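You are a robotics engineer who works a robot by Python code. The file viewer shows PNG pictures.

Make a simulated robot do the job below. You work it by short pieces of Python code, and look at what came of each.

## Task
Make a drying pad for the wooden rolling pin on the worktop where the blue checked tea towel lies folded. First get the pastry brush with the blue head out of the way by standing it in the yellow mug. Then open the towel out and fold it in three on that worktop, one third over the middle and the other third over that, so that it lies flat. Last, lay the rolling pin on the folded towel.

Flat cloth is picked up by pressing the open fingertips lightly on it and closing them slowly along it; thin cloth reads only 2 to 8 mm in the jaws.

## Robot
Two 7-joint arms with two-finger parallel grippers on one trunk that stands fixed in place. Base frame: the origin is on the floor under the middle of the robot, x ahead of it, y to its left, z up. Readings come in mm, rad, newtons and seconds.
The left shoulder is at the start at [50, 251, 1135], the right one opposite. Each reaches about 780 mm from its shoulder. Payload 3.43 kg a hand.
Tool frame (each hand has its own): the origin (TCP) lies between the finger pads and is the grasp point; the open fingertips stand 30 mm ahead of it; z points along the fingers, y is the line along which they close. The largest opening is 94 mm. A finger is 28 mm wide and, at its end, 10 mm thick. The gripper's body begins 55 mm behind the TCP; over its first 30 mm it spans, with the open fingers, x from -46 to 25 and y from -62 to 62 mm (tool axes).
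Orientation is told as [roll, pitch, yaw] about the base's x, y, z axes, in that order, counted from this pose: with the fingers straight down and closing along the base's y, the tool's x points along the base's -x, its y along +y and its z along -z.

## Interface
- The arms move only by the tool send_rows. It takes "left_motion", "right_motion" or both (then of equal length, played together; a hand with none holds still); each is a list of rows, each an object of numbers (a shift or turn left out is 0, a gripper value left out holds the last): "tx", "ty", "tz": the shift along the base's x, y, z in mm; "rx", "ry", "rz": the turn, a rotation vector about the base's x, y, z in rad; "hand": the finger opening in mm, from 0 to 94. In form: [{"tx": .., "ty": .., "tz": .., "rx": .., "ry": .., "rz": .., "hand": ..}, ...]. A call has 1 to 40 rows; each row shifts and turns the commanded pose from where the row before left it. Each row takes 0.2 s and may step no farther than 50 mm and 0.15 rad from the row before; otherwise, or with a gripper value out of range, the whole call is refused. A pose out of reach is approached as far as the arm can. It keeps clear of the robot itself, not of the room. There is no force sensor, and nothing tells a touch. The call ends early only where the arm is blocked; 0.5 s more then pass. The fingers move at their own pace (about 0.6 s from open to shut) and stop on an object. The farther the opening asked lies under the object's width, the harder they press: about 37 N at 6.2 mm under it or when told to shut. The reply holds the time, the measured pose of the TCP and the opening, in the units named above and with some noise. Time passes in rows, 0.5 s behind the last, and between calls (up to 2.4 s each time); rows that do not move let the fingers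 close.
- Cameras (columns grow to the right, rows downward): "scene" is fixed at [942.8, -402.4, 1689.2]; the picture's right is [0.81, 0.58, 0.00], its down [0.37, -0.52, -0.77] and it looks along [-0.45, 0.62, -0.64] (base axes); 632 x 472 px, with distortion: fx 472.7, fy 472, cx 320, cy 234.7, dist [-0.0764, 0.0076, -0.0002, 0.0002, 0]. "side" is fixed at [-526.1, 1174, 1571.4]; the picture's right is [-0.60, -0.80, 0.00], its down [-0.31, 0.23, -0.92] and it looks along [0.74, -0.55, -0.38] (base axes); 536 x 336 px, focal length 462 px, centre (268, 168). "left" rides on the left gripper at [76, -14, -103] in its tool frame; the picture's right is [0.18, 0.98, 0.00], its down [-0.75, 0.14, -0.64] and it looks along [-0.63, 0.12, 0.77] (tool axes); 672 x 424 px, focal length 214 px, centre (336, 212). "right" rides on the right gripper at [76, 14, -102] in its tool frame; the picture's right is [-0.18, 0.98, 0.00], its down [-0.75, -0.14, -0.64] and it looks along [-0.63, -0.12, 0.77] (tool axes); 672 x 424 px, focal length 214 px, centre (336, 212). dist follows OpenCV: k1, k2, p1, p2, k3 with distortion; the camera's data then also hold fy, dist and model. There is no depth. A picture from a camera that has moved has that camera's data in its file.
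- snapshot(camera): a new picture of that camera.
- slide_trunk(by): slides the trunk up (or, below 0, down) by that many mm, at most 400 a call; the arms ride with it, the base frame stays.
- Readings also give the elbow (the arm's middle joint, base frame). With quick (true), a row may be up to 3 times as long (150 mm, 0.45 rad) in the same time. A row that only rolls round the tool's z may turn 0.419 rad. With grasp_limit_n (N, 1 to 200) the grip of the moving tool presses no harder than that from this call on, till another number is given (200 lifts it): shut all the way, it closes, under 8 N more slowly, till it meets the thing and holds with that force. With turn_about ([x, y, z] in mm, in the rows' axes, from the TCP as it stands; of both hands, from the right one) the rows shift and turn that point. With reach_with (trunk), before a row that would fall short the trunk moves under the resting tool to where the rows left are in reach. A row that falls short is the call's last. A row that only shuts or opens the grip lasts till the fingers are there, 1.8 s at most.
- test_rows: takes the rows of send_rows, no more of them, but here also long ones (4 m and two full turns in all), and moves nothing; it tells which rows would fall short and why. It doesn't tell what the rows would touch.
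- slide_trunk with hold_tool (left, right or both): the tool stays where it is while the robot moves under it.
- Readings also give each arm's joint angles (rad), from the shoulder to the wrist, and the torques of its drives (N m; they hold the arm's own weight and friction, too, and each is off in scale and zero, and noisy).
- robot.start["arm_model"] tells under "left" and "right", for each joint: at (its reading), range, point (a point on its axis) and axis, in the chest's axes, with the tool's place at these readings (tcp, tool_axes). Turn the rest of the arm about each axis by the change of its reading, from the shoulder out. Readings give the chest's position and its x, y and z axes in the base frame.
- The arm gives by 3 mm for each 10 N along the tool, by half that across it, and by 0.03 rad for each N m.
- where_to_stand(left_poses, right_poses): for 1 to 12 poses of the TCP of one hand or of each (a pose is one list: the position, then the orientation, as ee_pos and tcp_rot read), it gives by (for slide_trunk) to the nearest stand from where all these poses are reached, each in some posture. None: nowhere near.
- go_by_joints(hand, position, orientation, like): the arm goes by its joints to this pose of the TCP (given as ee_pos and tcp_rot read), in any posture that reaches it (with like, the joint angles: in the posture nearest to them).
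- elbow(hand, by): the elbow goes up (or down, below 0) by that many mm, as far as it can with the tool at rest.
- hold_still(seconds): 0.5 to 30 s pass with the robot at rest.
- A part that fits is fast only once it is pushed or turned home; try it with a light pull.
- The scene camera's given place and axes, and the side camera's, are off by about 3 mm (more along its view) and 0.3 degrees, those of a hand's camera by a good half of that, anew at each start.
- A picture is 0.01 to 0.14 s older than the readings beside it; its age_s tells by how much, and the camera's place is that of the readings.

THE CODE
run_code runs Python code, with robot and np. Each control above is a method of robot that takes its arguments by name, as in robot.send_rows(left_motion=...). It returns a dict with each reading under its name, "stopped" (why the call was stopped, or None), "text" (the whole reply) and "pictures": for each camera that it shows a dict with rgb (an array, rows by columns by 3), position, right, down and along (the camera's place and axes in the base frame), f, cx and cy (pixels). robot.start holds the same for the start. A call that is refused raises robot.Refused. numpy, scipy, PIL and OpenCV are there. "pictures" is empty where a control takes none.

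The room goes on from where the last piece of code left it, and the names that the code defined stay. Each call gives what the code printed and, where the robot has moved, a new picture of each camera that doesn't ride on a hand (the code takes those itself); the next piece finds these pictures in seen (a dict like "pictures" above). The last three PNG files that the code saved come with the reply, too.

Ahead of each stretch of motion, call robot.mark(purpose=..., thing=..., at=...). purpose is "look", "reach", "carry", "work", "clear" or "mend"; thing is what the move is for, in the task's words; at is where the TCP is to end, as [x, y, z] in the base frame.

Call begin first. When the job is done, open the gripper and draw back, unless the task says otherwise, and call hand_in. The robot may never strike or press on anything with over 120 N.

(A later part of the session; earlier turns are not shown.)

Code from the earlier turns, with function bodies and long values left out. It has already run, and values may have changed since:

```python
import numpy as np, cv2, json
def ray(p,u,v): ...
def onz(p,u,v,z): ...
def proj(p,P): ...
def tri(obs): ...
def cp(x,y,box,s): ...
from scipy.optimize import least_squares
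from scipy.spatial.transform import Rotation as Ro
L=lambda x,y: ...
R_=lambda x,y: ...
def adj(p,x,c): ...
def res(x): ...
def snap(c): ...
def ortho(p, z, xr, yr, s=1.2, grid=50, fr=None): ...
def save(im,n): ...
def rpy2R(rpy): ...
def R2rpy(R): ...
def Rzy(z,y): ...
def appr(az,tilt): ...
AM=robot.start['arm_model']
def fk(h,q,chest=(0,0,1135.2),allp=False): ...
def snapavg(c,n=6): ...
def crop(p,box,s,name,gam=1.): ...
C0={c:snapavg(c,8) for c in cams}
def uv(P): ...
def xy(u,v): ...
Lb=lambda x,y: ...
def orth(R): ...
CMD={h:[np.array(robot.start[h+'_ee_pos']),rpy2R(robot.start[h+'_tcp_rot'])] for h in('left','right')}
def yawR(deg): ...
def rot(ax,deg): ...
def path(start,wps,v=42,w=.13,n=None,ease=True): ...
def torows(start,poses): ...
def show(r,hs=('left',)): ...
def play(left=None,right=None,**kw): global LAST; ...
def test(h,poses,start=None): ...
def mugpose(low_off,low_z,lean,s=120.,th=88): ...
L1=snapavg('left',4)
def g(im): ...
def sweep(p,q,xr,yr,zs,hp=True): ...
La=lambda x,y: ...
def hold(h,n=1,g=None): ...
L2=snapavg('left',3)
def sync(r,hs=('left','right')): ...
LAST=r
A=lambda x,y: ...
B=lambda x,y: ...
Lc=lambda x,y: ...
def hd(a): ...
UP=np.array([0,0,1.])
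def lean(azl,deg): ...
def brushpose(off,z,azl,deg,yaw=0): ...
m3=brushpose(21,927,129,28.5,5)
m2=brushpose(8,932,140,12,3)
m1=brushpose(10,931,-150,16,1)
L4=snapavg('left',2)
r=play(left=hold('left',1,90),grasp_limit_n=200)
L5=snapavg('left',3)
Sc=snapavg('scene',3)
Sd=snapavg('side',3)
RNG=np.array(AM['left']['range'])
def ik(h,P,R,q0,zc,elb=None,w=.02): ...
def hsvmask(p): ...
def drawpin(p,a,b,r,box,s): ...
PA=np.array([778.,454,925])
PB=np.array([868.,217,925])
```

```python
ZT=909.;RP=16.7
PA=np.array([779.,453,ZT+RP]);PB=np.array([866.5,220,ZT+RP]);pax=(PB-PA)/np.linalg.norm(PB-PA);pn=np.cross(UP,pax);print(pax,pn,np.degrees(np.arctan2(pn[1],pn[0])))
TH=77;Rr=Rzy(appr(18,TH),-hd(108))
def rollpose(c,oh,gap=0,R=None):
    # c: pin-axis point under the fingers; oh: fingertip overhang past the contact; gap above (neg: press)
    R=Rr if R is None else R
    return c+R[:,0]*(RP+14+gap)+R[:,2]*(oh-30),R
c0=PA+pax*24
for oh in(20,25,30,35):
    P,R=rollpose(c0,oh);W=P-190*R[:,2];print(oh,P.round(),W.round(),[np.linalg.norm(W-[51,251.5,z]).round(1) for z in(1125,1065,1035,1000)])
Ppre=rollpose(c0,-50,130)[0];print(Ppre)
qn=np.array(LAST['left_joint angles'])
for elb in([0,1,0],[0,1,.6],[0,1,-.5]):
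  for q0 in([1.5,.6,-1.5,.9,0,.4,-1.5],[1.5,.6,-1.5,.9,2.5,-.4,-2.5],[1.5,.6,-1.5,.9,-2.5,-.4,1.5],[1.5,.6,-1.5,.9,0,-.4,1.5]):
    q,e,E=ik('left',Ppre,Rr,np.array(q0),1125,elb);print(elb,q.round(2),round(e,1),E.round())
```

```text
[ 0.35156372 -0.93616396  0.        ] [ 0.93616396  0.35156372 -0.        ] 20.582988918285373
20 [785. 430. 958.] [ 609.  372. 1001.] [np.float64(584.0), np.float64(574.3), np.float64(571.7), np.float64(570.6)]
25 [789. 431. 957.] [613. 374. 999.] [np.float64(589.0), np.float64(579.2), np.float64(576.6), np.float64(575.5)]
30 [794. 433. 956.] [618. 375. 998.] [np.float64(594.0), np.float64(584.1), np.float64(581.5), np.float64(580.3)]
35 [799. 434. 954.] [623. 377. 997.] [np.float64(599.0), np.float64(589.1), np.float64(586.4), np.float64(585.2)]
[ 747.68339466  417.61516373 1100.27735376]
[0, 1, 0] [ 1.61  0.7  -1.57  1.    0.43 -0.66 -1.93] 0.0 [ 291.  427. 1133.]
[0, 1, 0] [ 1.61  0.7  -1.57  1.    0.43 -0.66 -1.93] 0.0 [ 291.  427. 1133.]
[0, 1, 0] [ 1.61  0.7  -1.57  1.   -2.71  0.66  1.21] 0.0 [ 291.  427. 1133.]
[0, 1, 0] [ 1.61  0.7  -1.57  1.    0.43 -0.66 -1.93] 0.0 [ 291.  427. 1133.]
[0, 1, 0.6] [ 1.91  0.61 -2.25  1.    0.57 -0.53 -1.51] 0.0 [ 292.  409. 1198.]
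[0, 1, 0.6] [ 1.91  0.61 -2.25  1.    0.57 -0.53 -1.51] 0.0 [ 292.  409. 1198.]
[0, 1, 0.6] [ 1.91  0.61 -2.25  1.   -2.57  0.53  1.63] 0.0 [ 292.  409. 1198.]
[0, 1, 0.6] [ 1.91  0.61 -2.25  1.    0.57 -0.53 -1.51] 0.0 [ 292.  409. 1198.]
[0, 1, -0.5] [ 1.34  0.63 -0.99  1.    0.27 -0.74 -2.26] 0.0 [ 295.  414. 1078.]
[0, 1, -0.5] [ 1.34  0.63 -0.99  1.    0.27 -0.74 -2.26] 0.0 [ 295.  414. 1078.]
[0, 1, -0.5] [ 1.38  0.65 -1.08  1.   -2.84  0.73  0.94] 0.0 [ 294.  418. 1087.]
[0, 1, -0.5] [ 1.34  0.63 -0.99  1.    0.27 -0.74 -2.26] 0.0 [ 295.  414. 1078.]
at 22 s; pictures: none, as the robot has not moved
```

```python
def jl(h,qa,qb,zc,n=9):
    Pa=fk(h,qa,(0,0,zc))[0];Pb=fk(h,qb,(0,0,zc))[0];d=(Pb-Pa)/np.linalg.norm(Pb-Pa);out=[]
    for t in np.linspace(0,1,n):
        P,R,Pj,_=fk(h,qa+(qb-qa)*t,(0,0,zc),True);s=np.clip((P-Pa)@d,0,np.linalg.norm(Pb-Pa))
        out.append((P.round().astype(int).tolist(),int(np.linalg.norm(P-Pa-s*d))))
    return out
Rh=Rzy(appr(20,65),-hd(110))
for Pa in([520,560,1150],[480,480,1150],[440,450,1150]):
    qa,e,E=ik('left',np.array(Pa,float),Rh,np.array([-.6,2.1,.5,1.5,1.,-.8,-1.8]),1125,[-.3,1,.4]);print(Pa,qa.round(2),round(e,1),E.round())
    for Pb in([600,420,1130],[700,400,1110]):
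        qb,e,E=ik('left',np.array(Pb,float),Rr,np.array([1.6,.7,-1.6,1.,.4,-.6,-1.9]),1125,[0,1,.1]);print('  ',Pb,qb.round(2),E.round());print('     ',jl('left',qa,qb,1125))
```

```text
[520, 560, 1150] [-0.01  1.95  0.02  1.73  1.1  -0.62 -2.17] 0.0 [  71.  527. 1237.]
   [600, 420, 1130] [ 1.9   1.16 -1.82  1.81  0.43 -0.97 -1.76] [ 180.  517. 1164.]
      [([520, 560, 1150], 0), ([495, 598, 1126], 51), ([486, 612, 1095], 82), ([493, 603, 1067], 97), ([513, 576, 1049], 102), ([539, 538, 1047], 98), ([565, 495, 1061], 78), ([587, 454, 1090], 44), ([600, 420, 1130], 0)]
   [700, 400, 1110] [ 1.72  0.84 -1.72  1.34  0.41 -0.82 -1.77] [ 260.  461. 1154.]
      [([520, 560, 1150], 0), ([499, 616, 1117], 68), ([496, 640, 1071], 114), ([513, 633, 1028], 142), ([547, 602, 999], 158), ([590, 556, 991], 153), ([634, 502, 1008], 124), ([672, 448, 1048], 71), ([700, 400, 1110], 0)]
[480, 480, 1150] [ 0.18  1.98 -0.06  2.07  0.95 -0.83 -1.89] 0.0 [  49.  525. 1244.]
   [600, 420, 1130] [ 1.9   1.16 -1.82  1.81  0.43 -0.97 -1.76] [ 180.  517. 1164.]
      [([480, 480, 1150], 0), ([471, 521, 1135], 44), ([471, 542, 1113], 72), ([483, 544, 1091], 86), ([504, 529, 1076], 91), ([531, 504, 1071], 85), ([558, 474, 1078], 66), ([582, 444, 1098], 37), ([600, 420, 1130], 0)]
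   [700, 400, 1110] [ 1.72  0.84 -1.72  1.34  0.41 -0.82 -1.77] [ 260.  461. 1154.]
      [([480, 480, 1150], 0), ([479, 535, 1130], 58), ([489, 566, 1097], 101), ([513, 570, 1061], 130), ([548, 553, 1034], 141), ([589, 520, 1023], 133), ([631, 479, 1031], 106), ([669, 437, 1060], 61), ([700, 400, 1110], 0)]
[440, 450, 1150] [ 0.39  2.   -0.19  2.25  0.94 -0.92 -1.82] 0.0 [  22.  523. 1244.]
   [600, 420, 1130] [ 1.9   1.16 -1.82  1.81  0.43 -0.97 -1.76] [ 180.  517. 1164.]
      [([440, 450, 1150], 0), ([443, 485, 1139], 37), ([453, 505, 1122], 62), ([472, 509, 1104], 77), ([496, 501, 1090], 80), ([524, 483, 1085], 73), ([552, 460, 1089], 56), ([578, 438, 1104], 31), ([600, 420, 1130], 0)]
   [700, 400, 1110] [ 1.72  0.84 -1.72  1.34  0.41 -0.82 -1.77] [ 260.  461. 1154.]
      [([440, 450, 1150], 0), ([455, 496, 1136], 49), ([476, 524, 1111], 87), ([507, 532, 1082], 110), ([546, 521, 1058], 118), ([588, 496, 1045], 111), ([629, 464, 1048], 88), ([668, 431, 1069], 52), ([700, 400, 1110], 0)]
at 22 s; pictures: none, as the robot has not moved
```

```python
P,R=CMD['left']
robot.mark(purpose='clear',thing='pastry brush standing in the yellow mug',at=[480,475,1165])
p=path(CMD['left'],[(P-R[:,2]*55,R,90),([480,475,1165],Rh,0)],v=42)
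t=test('left',p)
if 'every row' in t['text']:
    r=play(left=p)
    qb,e,E=ik('left',np.array([650,395,1135.]),Rr,np.array([1.8,1.,-1.8,1.6,.4,-.9,-1.8]),1125,[0,1,.25]);print(qb.round(2),E.round())
    print(jl('left',np.array(r['left_joint angles']),qb,1125))
    robot.mark(purpose='reach',thing='wooden rolling pin, which lies beyond gripping reach',at=[793,433,955])
    try:
        r=robot.go_by_joints(hand='left',position=[650,395,1135],orientation=[float(a) for a in R2rpy(Rr)],like=[float(a) for a in qb]);LAST=r
        CMD['left']=[np.array([650,395,1135.]),Rr];show(r)
    except robot.Refused as ex: print('refused',ex)
```

```text
10 every row is in reach
t 24.8 stopped None
left [482.1, 474.4, 1164.4] err [ 2.1 -0.6 -0.6] [ 0.006 -0.005  0.006] gap 0.1 q [0.15, 2.066, -0.033, 2.054, 0.993, -0.796, -1.854] elbow [49.5, 513.8, 1266.2] tau [4.66, 11.42, 5.05, -4.04, -0.88, 0.29, 0.15]
chest [2.1, 0.7, 1124.4]
[ 2.    0.95 -2.    1.6   0.47 -0.91 -1.65] [ 225.  482. 1196.]
[([481, 475, 1165], 0), ([469, 534, 1144], 63), ([471, 563, 1109], 104), ([491, 562, 1072], 127), ([523, 537, 1047], 136), ([561, 498, 1040], 126), ([598, 455, 1052], 99), ([629, 419, 1084], 56), ([650, 395, 1135], 0)]
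t 28.9 stopped None
left [650.2, 395.2, 1136.4] err [0.2 0.2 1.4] [ 0.001  0.004 -0.001] gap 0.1 q [1.969, 0.956, -1.953, 1.604, 0.468, -0.916, -1.677] elbow [225.4, 486.0, 1192.5] tau [10.89, -3.68, 5.37, -2.26, -0.9, 0.19, 0.05]
chest [2.1, 0.8, 1124.2]
at 29 s; pictures: scene, side
```

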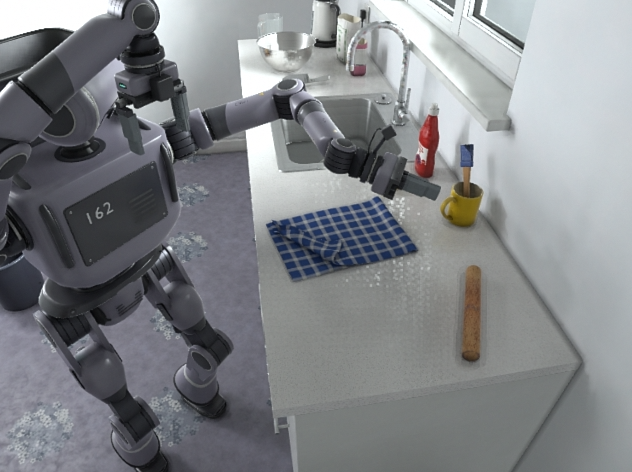

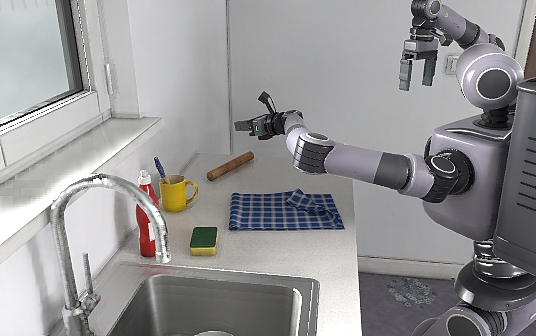

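```python
r=robot.slide_trunk(by=-90);LAST=r;sync(r);show(r,('left','right'))
for oh in(25,30,33,36,40):
    p=path(CMD['left'],[rollpose(c0,oh-8,25),rollpose(c0,oh,8)],v=35)+[(*rollpose(c0,oh,-2),None)]
    print(oh,end=' ');test('left',p)
L6=snapavg('left',3);save(drawpin(L6,PA,PB,RP,(200,100,672,330),3),'a.png')
```

```text
t 30.6 stopped None
left [648.5, 394.3, 1045.2] err [0. 0. 0.] [0. 0. 0.] gap 0.1 q [1.95, 0.96, -1.937, 1.606, 0.456, -0.92, -1.674] elbow [226.0, 484.1, 1102.0] tau [10.12, -3.14, 5.47, -1.63, -1.14, 0.25, 0.17]
right [274.6, 51.4, 1219.8] err [0. 0. 0.] [0. 0. 0.] gap 93.8 q [2.512, -0.103, -1.428, 1.038, -0.71, 1.99, -1.73] elbow [222.5, -202.1, 1278.9] tau [7.21, 5.66, 3.21, -3.06, 0.05, -0.13, 0.04]
chest [0.1, -0.8, 1040.0]
25 8 every row is in reach
30 8 every row is in reach
33 8 every row is in reach
36 8 left hand would fall short: row 7 (row 7: the arm is stretched; short by 11.0 mm and 0.0 rad; the last pose is in reach with the trunk moved by -50.0 mm; with reach_with the robot looks for a place from which the rows are in reach)
40 9 left hand would fall short: row 7, 8 (row 7: the arm is stretched; short by 10.0 mm and 0.0 rad; no clear posture reaches the last pose from here; with reach_with the robot looks for a place from which the rows are in reach)
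at 31 s; pictures: scene, side, a.png
```

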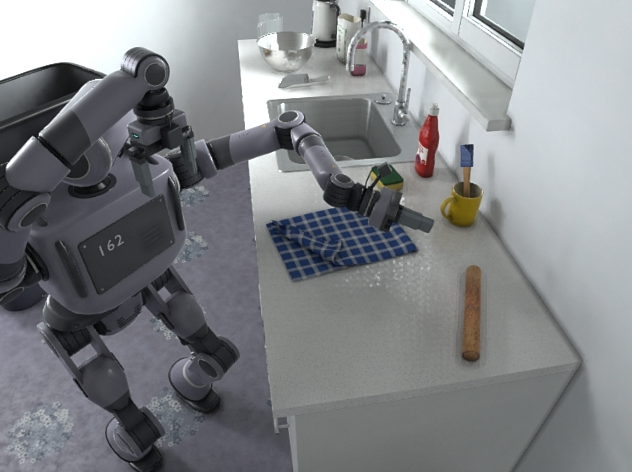

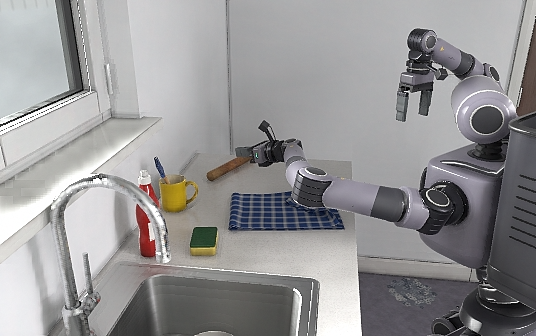

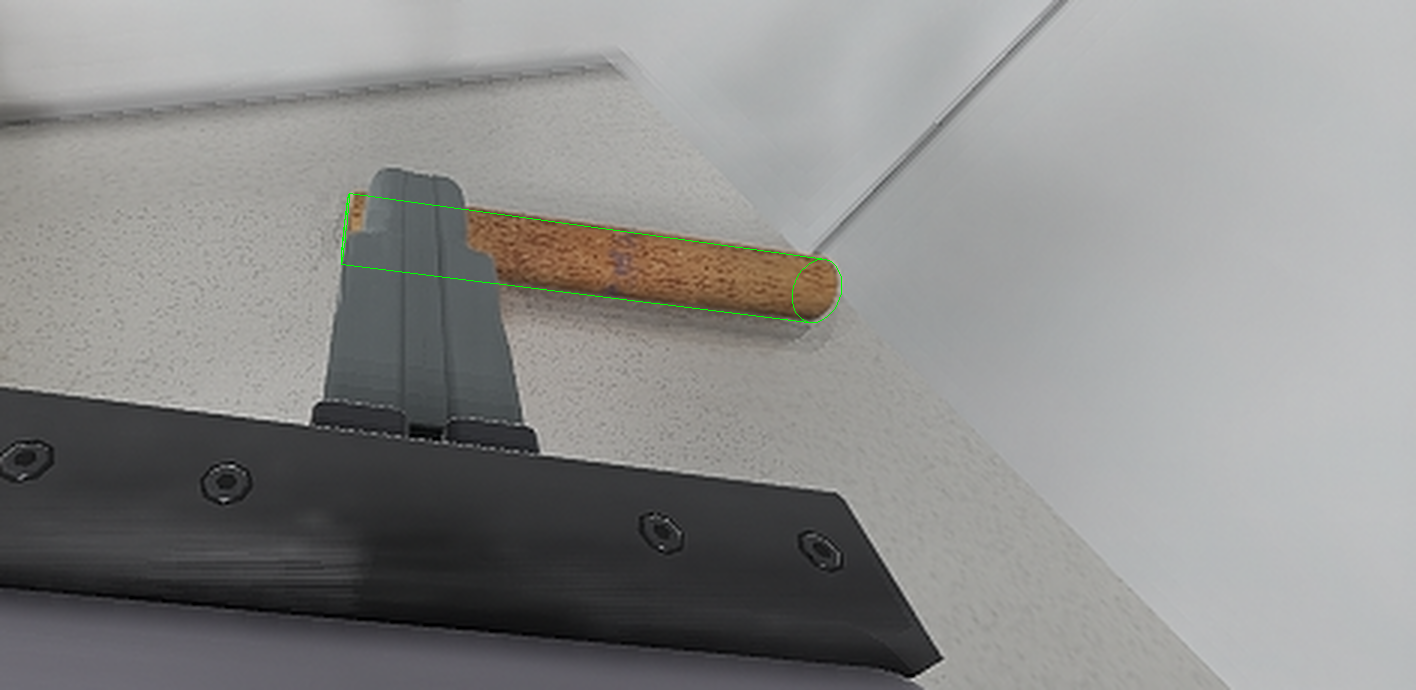

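```python
p=path(CMD['left'],[rollpose(c0,15,28),rollpose(c0,29,7)],v=35)
r=play(left=p)
L7=snapavg('left',4);save(drawpin(L7,PA,PB,RP,(200,100,672,330),3),'a.png')
Sc=snapavg('scene',4);Sd=snapavg('side',4)
def drawhand(im,p,box,s,P,R,gap=0):
    T=lambda q:((q-box[:2]+.5)*s-.5).round().astype(np.int32)
    for sg in(-1,1):
        V=np.array([[x,sg*(gap/2+y),z] for x in(-14,14) for y in(0,10) for z in(-55,30)],float)
        q=T(proj(p,V@R.T+P))
        for i in range(8):
            for j in range(i):
                if bin(i^j).count('1')==1: cv2.line(im,tuple(map(int,q[i])),tuple(map(int,q[j])),(255,0,255),1)
    return im
P=np.array(r['left_ee_pos']);R=rpy2R(r['left_tcp_rot'])
bx=(420,235,500,300);im=drawhand(drawpin(Sc,PA,PB,RP,bx,12),Sc,bx,12,P,R);save(im,'b.png')
bx=(190,140,270,190);im=drawhand(drawpin(Sd,PA,PB,RP,bx,12),Sd,bx,12,P,R);save(im,'c.png')
```

```text
t 32.3 stopped None
left [797.0, 433.4, 960.8] err [ 2.4  0.5 -1.9] [0.002 0.    0.001] gap 0.1 q [1.557, 0.349, -1.906, 0.286, 0.822, -0.262, -2.032] elbow [336.3, 336.3, 1027.8] tau [14.5, -0.3, 1.57, -2.77, -0.23, 0.41, 0.12]
chest [0.1, -0.8, 1040.0]
at 32 s; pictures: scene, side, a.png, b.png, c.png
```

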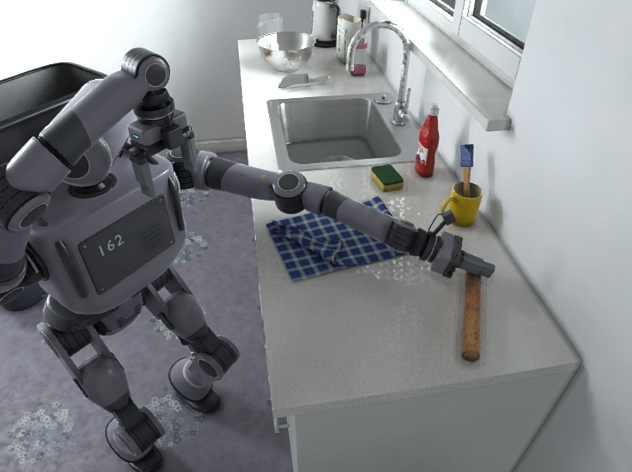

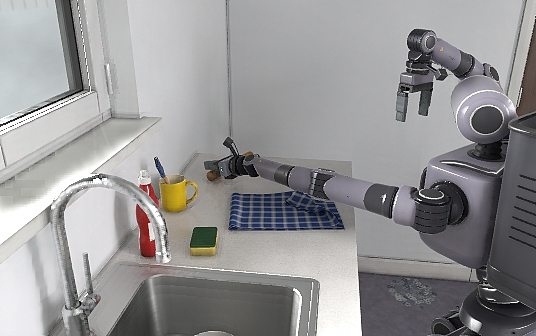

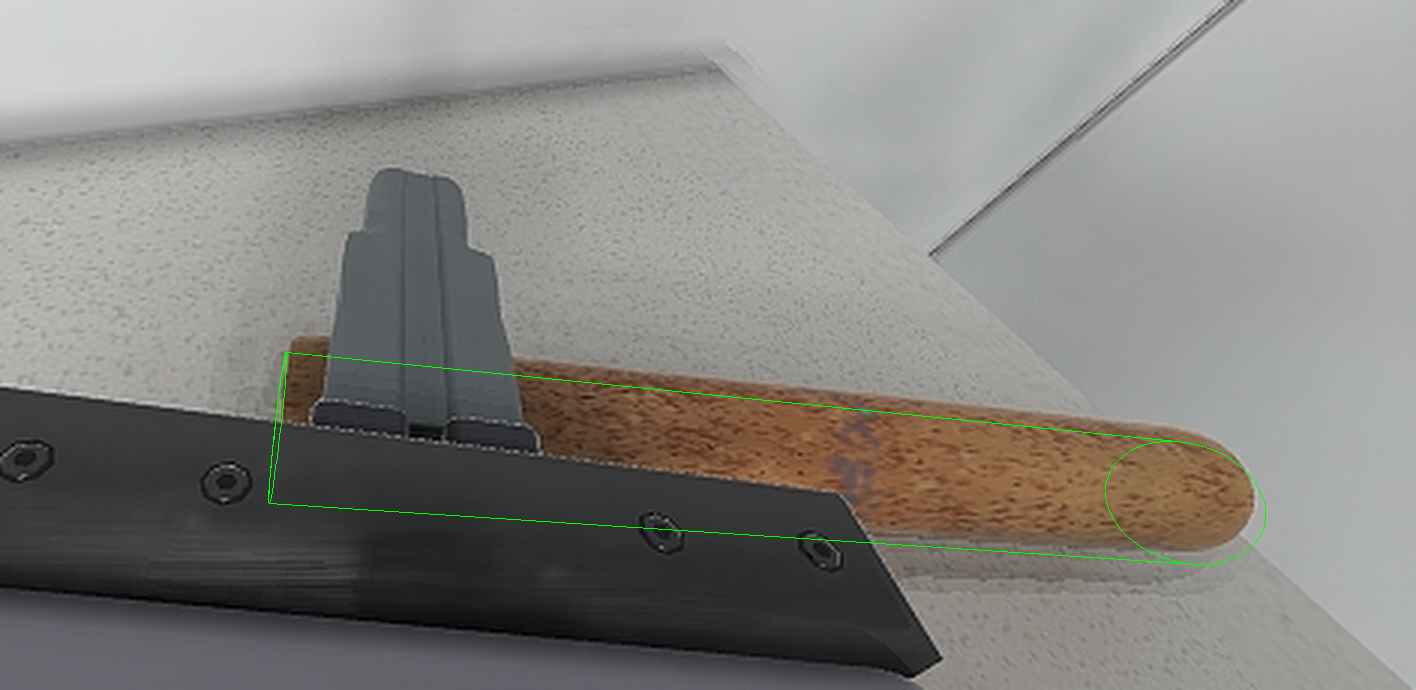

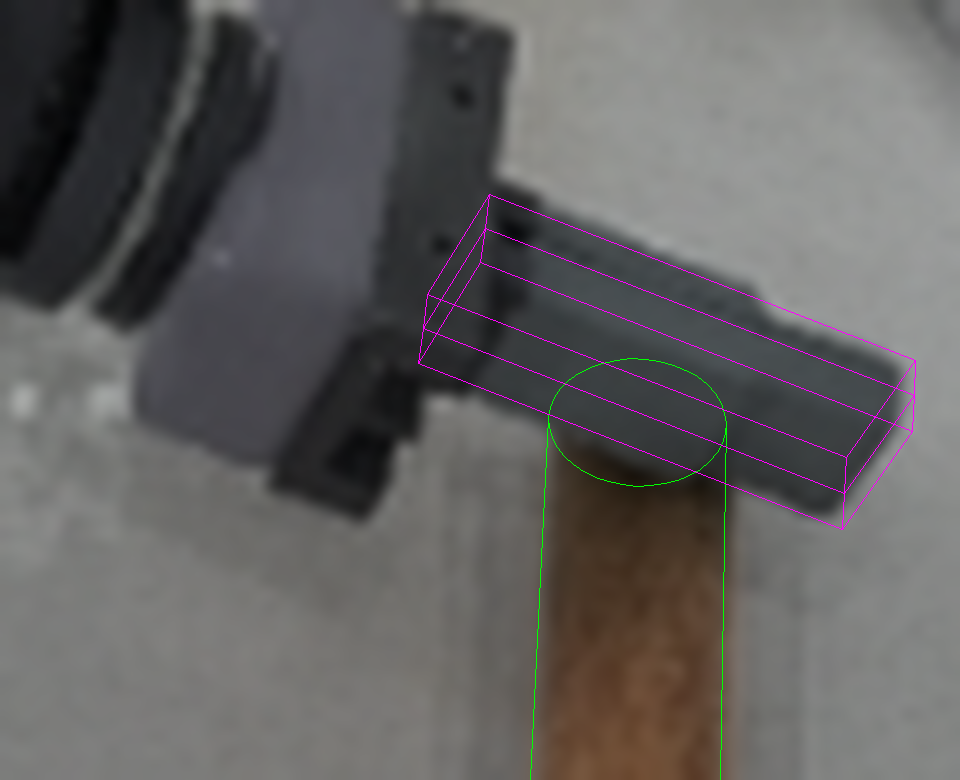

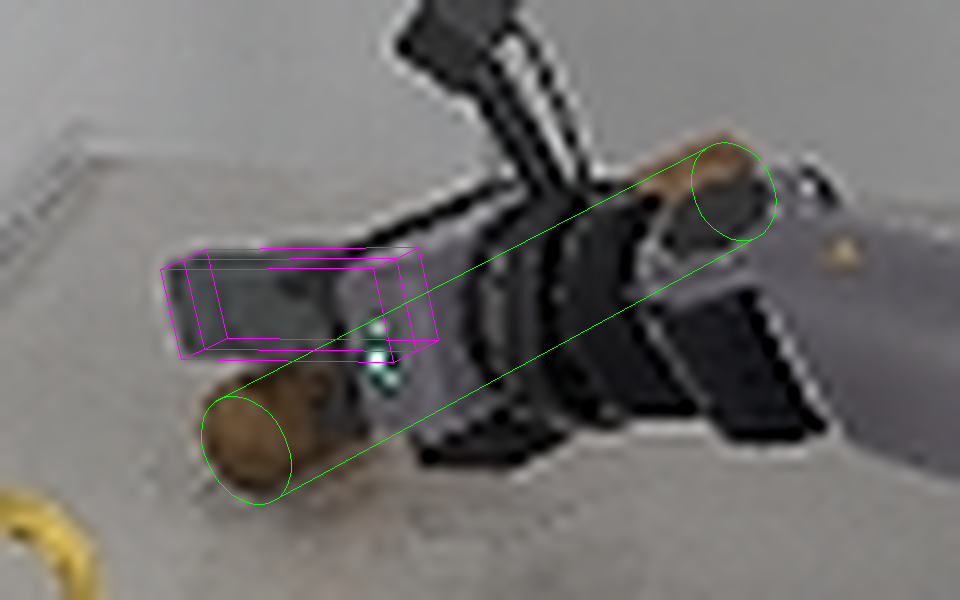

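```python
robot.mark(purpose='work',thing='wooden rolling pin: roll it into reach under the fingers',at=[735,412,965])
P,R=CMD['left']
r=play(left=[(P-R[:,0]*5,R,None)])
L8=snapavg('left',3);save(drawpin(L8,PA,PB,RP,(200,100,672,330),3),'a.png')
```

```text
t 33.1 stopped None
left [796.0, 433.5, 959.5] err [2.5 1.  1.7] [-0.003 -0.004 -0.001] gap 0.1 q [1.557, 0.365, -1.915, 0.321, 0.744, -0.271, -1.939] elbow [333.7, 339.5, 1028.7] tau [11.97, 0.03, 0.84, -1.13, -0.09, 0.23, 0.07]
chest [-0.3, -1.0, 1040.0]
at 33 s; pictures: scene, side, a.png
```

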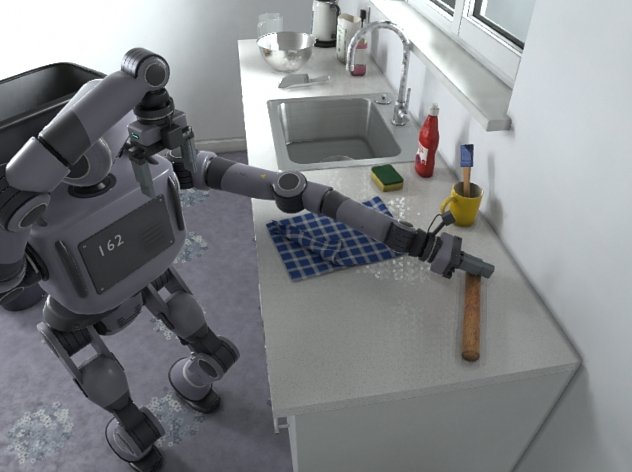

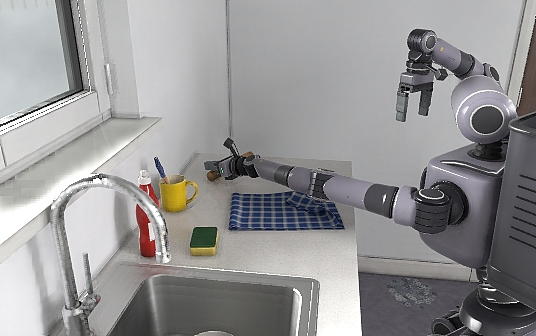

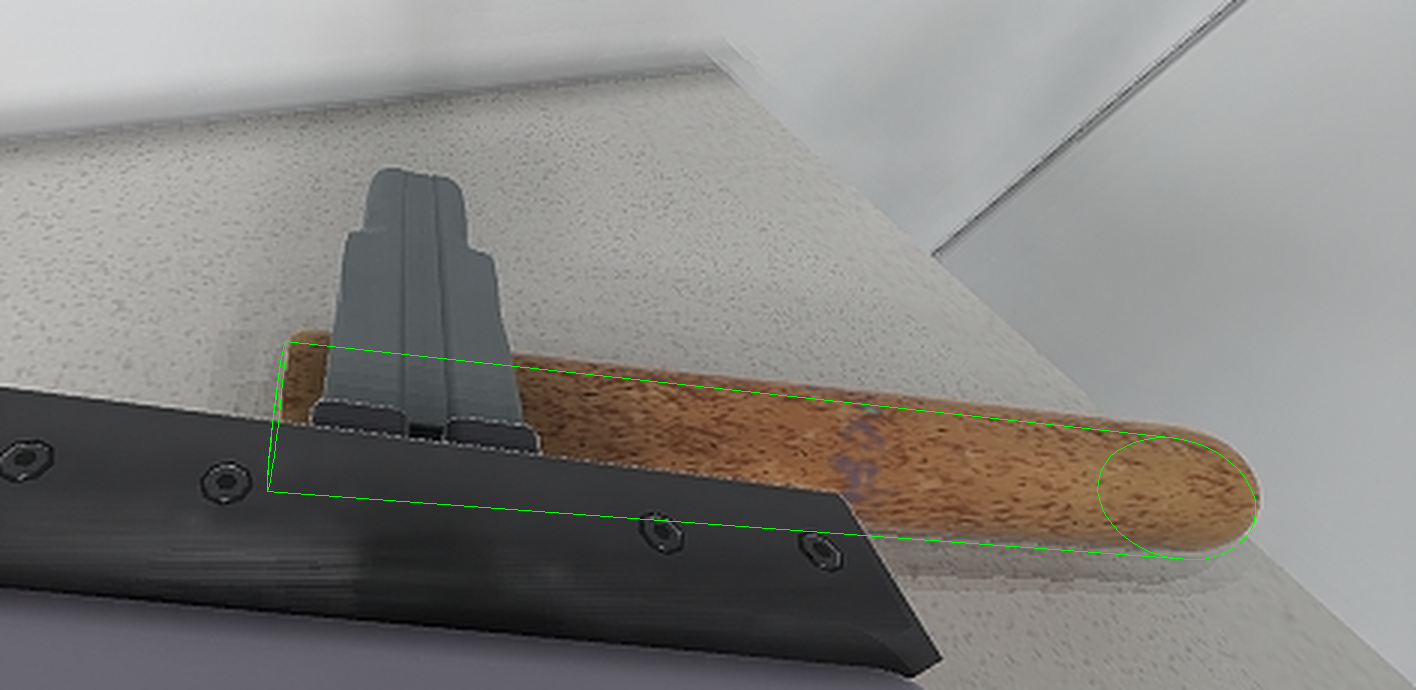

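```python
P,R=CMD['left'];p=[]
for s,dn in[(5,.7),(16,1),(31,1),(42,0),(46,-3)]:
    p.append((P-s*pn-s*R[:,2]-R[:,0]*dn,R,None))
print([a[0].round() for a in p])
r=play(left=p)
Sc=snapavg('scene',2)
L8=snap('left');crop(L8,(200,100,672,330),3,'a.png')
save(ortho(Sc,927,(550,950),(100,550),2),'b.png')
```

```text
[array([784., 429., 958.]), array([763., 422., 960.]), array([736., 412., 964.]), array([715., 405., 967.]), array([708., 403., 971.])]
t 34.5 stopped None
left [708.5, 402.7, 971.0] err [ 0.   0.  -0.1] [-0.001  0.001 -0.001] gap 0.1 q [1.752, 0.792, -1.963, 1.285, 0.305, -0.74, -1.501] elbow [267.5, 449.0, 1069.1] tau [11.68, -2.22, 4.95, -2.42, -0.96, 0.04, 0.17]
chest [-0.1, -0.1, 1038.3]
at 35 s; pictures: scene, side, a.png, b.png
```

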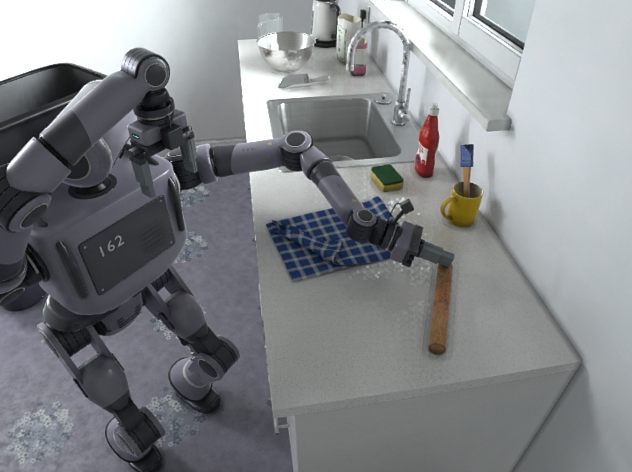

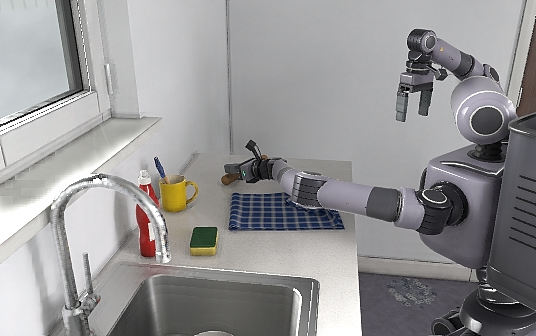

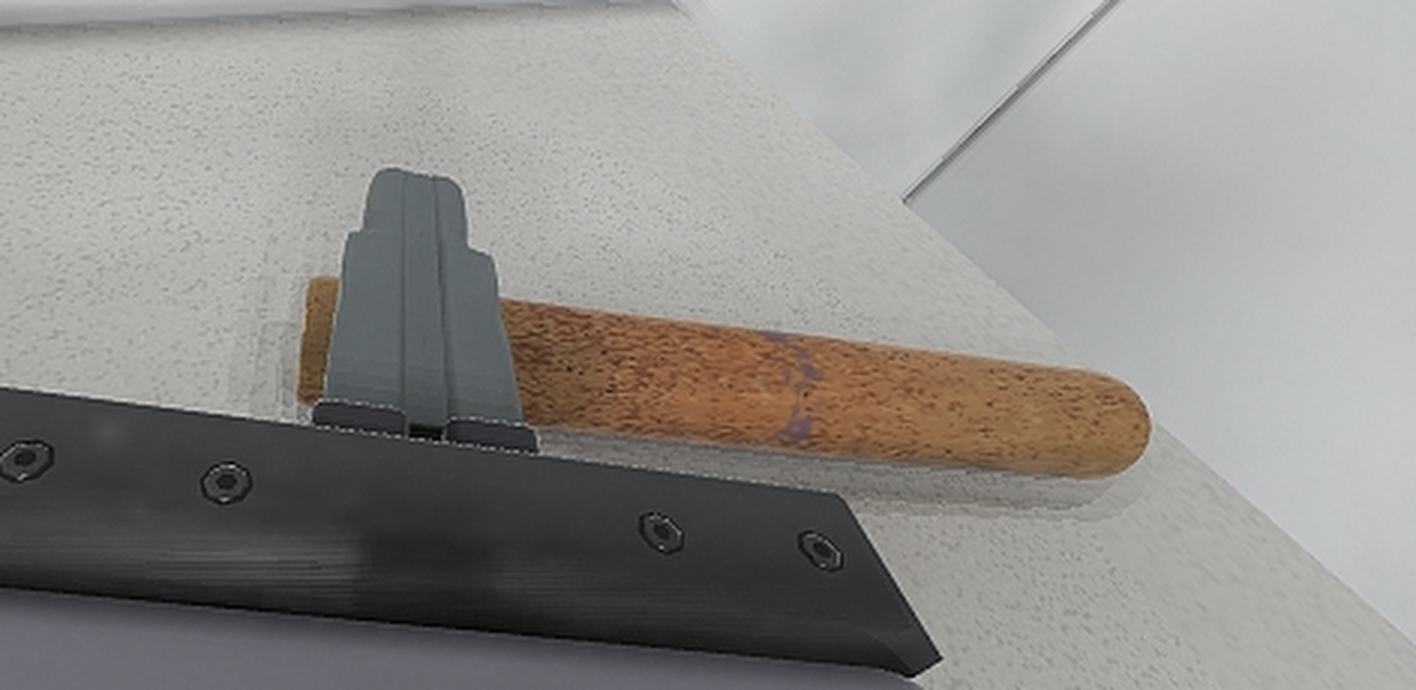

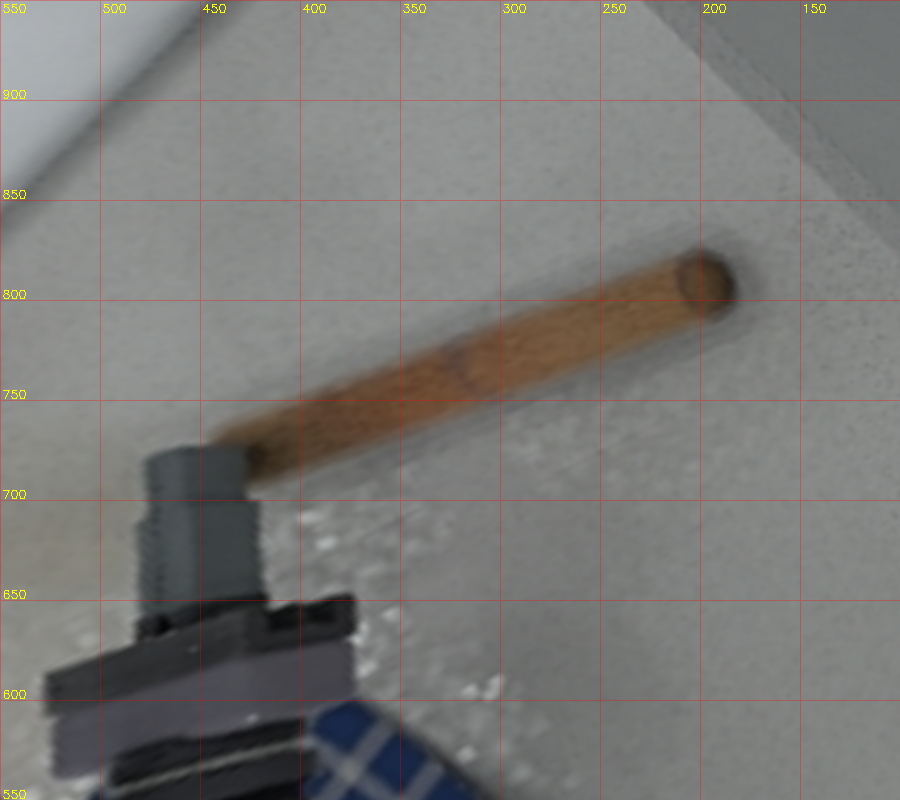

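```python
Sc2=snapavg('scene',2)
print(np.abs(Sc2['rgb'][260:360,420:460].astype(int)-Sc['rgb'][260:360,420:460]).mean())
im=ortho(Sc2,927,(550,950),(100,550),2,0).astype(float)
m=(im[...,0]-im[...,2]>25)&(im[...,0]>60);ys,xs=np.nonzero(m);Xp=np.stack([950-ys/2,550-xs/2],1);Xp=Xp[Xp[:,1]<400]
off=np.median((Xp-PA[:2])@pn[:2]);print('rolled',off)
c1=PA+pax*30+pn*off;c1[2]=929.3
p=path(CMD['left'],[rollpose(c1,35,12),rollpose(c1,48,2)],v=22)+[(*rollpose(c1,48,-2),None)]*2
P,R=p[-1][:2]
for s,dn in[(5,.5),(17,1),(31,1),(45,1),(56,0),(60,-4)]:
    p.append((P-s*pn-s*R[:,2]-R[:,0]*dn,R,None))
print([a[0].round() for a in p])
robot.mark(purpose='work',thing='wooden rolling pin: roll it into reach under the fingers',at=[float(a) for a in p[-1][0].round()])
t=test('left',p)
if abs(off+63)<10 and 'every row' in t['text']:
    r=play(left=p)
    Sc=snapavg('scene',2)
    L8=snap('left');crop(L8,(200,100,672,330),3,'a.png')
    save(ortho(Sc,927,(500,900),(100,550),2),'b.png')
```

```text
3.7953333333333332
rolled -65.22762542489517
[array([717., 403., 971.]), array([735., 405., 970.]), array([749., 409., 963.]), array([752., 410., 957.]), array([751., 409., 953.]), array([751., 409., 953.]), array([742., 406., 954.]), array([719., 398., 956.]), array([693., 389., 959.]), array([667., 380., 962.]), array([647., 373., 966.]), array([640., 371., 971.])]
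12 every row is in reach
t 37.7 stopped None
left [642.0, 372.0, 969.5] err [ 1.6  1.5 -1.1] [-0.001  0.001 -0.001] gap 0.1 q [1.766, 0.948, -1.923, 1.677, 0.234, -0.988, -1.475] elbow [234.5, 484.8, 1066.1] tau [10.8, -1.48, 5.66, -1.2, -0.9, -0.02, 0.05]
chest [-0.1, -0.1, 1038.3]
at 38 s; pictures: scene, side, a.png, b.png
```

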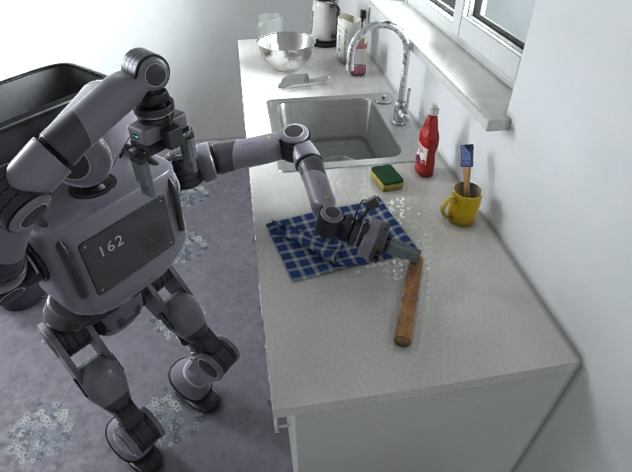

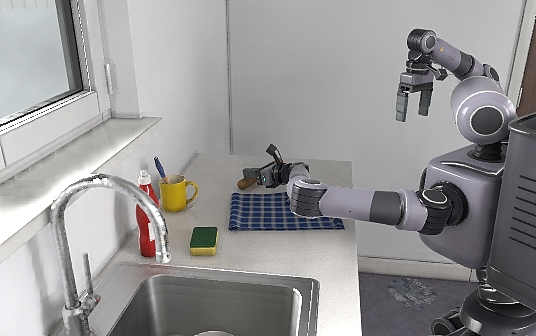

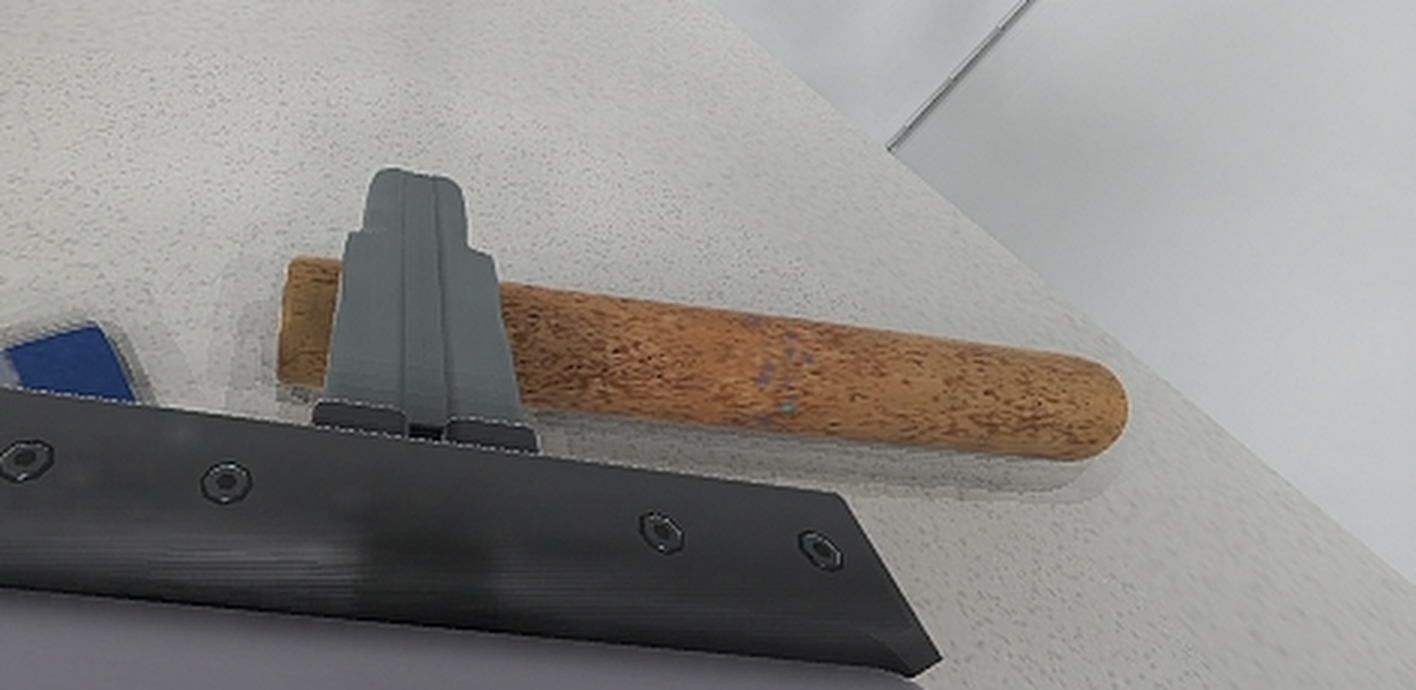

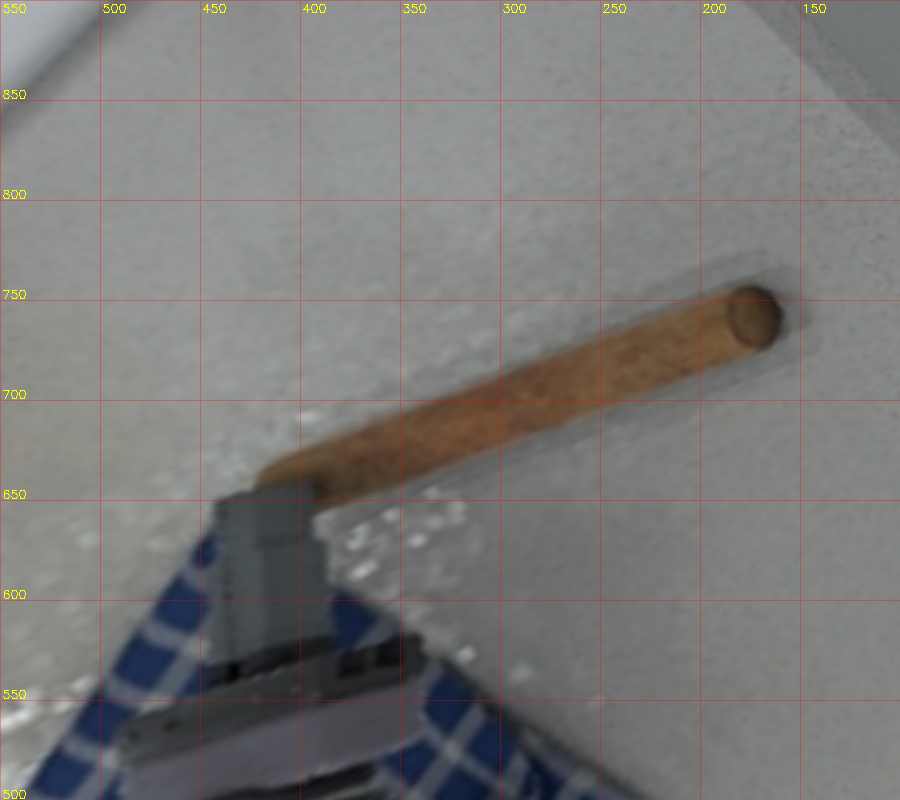

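```python
def pinfit(Sc,ymax=400):
    im=ortho(Sc,928,(500,900),(100,550),2,0).astype(float)
    m=(im[...,0]-im[...,2]>22)&(im[...,0]>50);ys,xs=np.nonzero(m);Xp=np.stack([900-ys/2,550-xs/2],1);Xp=Xp[(Xp[:,1]<ymax)&(Xp[:,1]>200)]
    c=Xp.mean(0);u,s,vt=np.linalg.svd(Xp-c,full_matrices=False);return c,vt[0]
Sc=snapavg('scene',3);c,a=pinfit(Sc,370);print(c,a,(c-PA[:2])@pn[:2])
off=(c-PA[:2])@pn[:2]
PC=(PA+PB)/2+pn*off-pax*8;PC[2]=928;print(PC)
Rpin=Rzy(appr(20.6,20),hd(20.6));print(Rpin[:,0])
Ppin=PC-Rpin[:,2]*25.5
robot.mark(purpose='reach',thing='wooden rolling pin',at=[float(a) for a in Ppin.round()])
r=robot.slide_trunk(by=80);LAST=r;sync(r);show(r)
p=path(CMD['left'],[(Ppin-Rpin[:,2]*60,Rpin,52)],v=35,w=.135)
PARK=np.r_[xy(768,168),928];Rpark=rot(UP,-66)@Rzy([0,0,-1],hd(20.6))
t=test('left',p+[(Ppin,Rpin,None),(Ppin+[-30,0,90],Rpin,None),(PARK+[0,0,100],Rpark,None),(PARK+[0,0,25],Rpark,None)])
if 'every row' in t['text']:
    r=play(left=p)
    L9=snapavg('left',3);save(drawpin(L9,PA+pn*off+[0,0,2.3],PB+pn*off+[0,0,2.3],RP,(0,0,672,424),2),'a.png')
```

```text
[699.97514691 284.03638182] [ 0.35856547 -0.93350458] -133.38169680505726
[695.07035332 297.09714649 928.        ]
[-3.51841648e-01  9.36059536e-01 -1.38777878e-17]
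t 39.5 stopped None
left [643.1, 372.9, 1048.0] err [0. 0. 0.] [0. 0. 0.] gap 0.1 q [1.791, 0.942, -1.953, 1.676, 0.241, -0.984, -1.461] elbow [237.2, 481.3, 1150.8] tau [10.77, -1.07, 5.75, -0.61, -0.95, 0.01, 0.06]
chest [0.1, -0.2, 1115.3]
19 every row is in reach
t 43.0 stopped None
left [666.4, 286.0, 1010.8] err [-1.3 -0.8  2.5] [-0.002 -0.003  0.001] gap 52.0 q [1.644, 0.384, -1.408, 0.745, 1.25, -1.48, -0.86] elbow [333.9, 343.9, 1137.3] tau [13.28, 0.18, 3.37, 1.48, -0.36, 0.43, 0.22]
chest [1.0, -0.5, 1116.5]
at 43 s; pictures: scene, side, a.png
```

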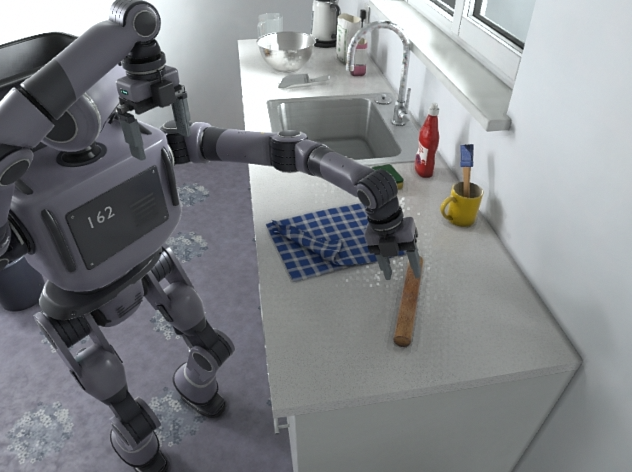

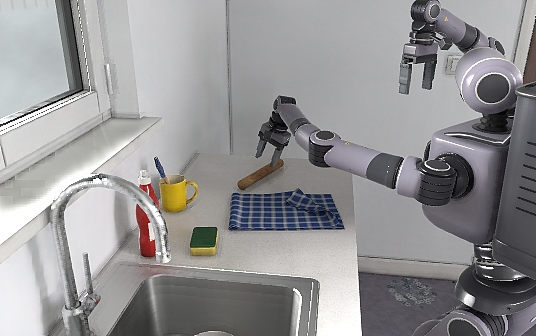

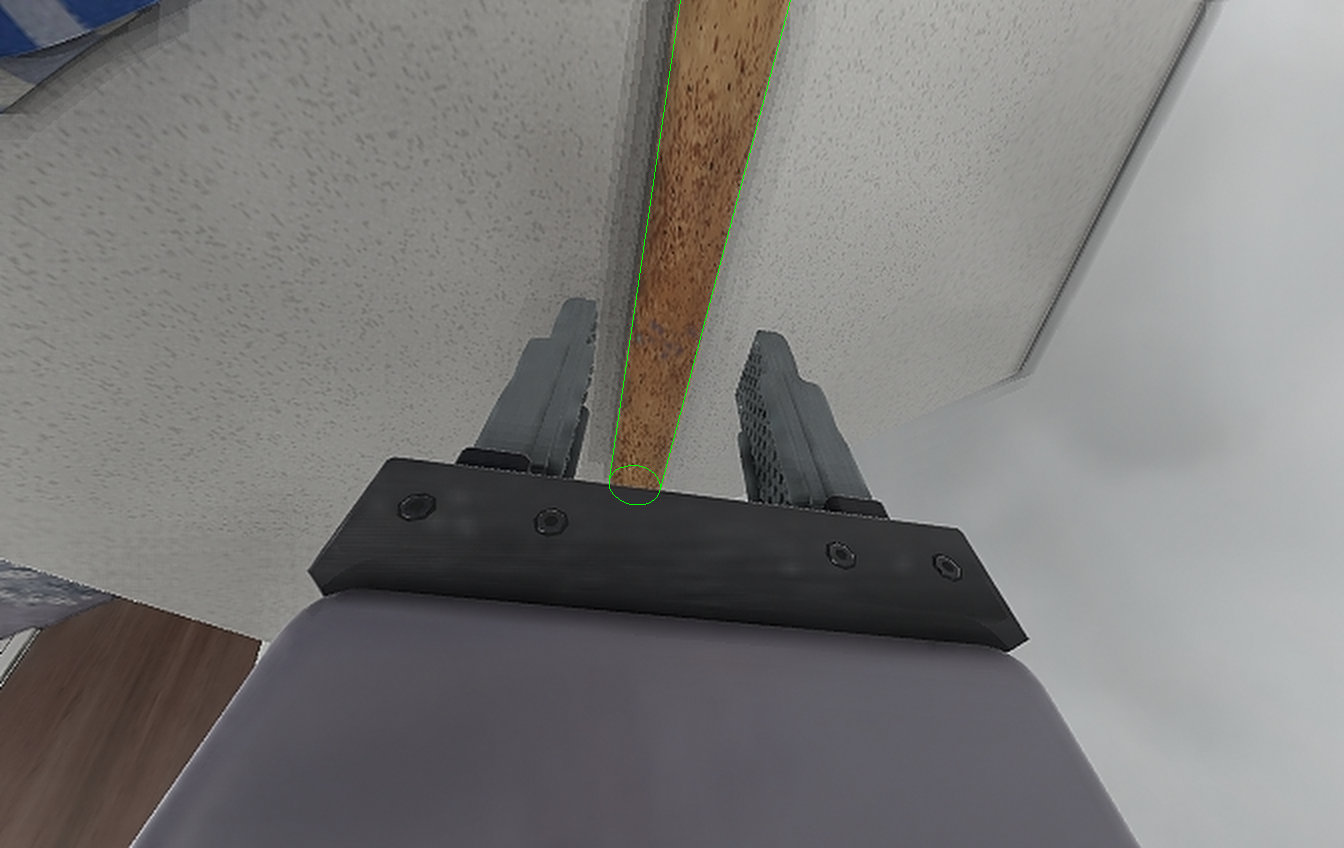

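```python
p=path(CMD['left'],[(Ppin,Rpin,46)],v=25)
p+=[(Ppin,Rpin,46),(Ppin+Rpin[:,2]*1.5,Rpin,38),(Ppin+Rpin[:,2]*1.5,Rpin,0)]
r=play(left=p)
L10=snapavg('left',2);save(drawpin(L10,PA+pn*off+[0,0,2.3],PB+pn*off+[0,0,2.3],RP,(0,0,672,424),2),'a.png')
Sc=snapavg('scene',3);crop(Sc,(370,240,440,350),8,'b.png')
```

```text
t 45.2 stopped None
left [684.8, 293.2, 952.6] err [-2.6 -1.   2. ] [-0.002 -0.003  0.001] gap 34.0 q [1.552, 0.293, -1.398, 0.534, 1.222, -1.349, -0.96] elbow [339.9, 319.9, 1114.2] tau [14.02, 0.06, 2.67, 1.61, -0.16, 0.15, 0.1]
chest [0.9, -0.5, 1116.6]
at 45 s; pictures: scene, side, a.png, b.png
```

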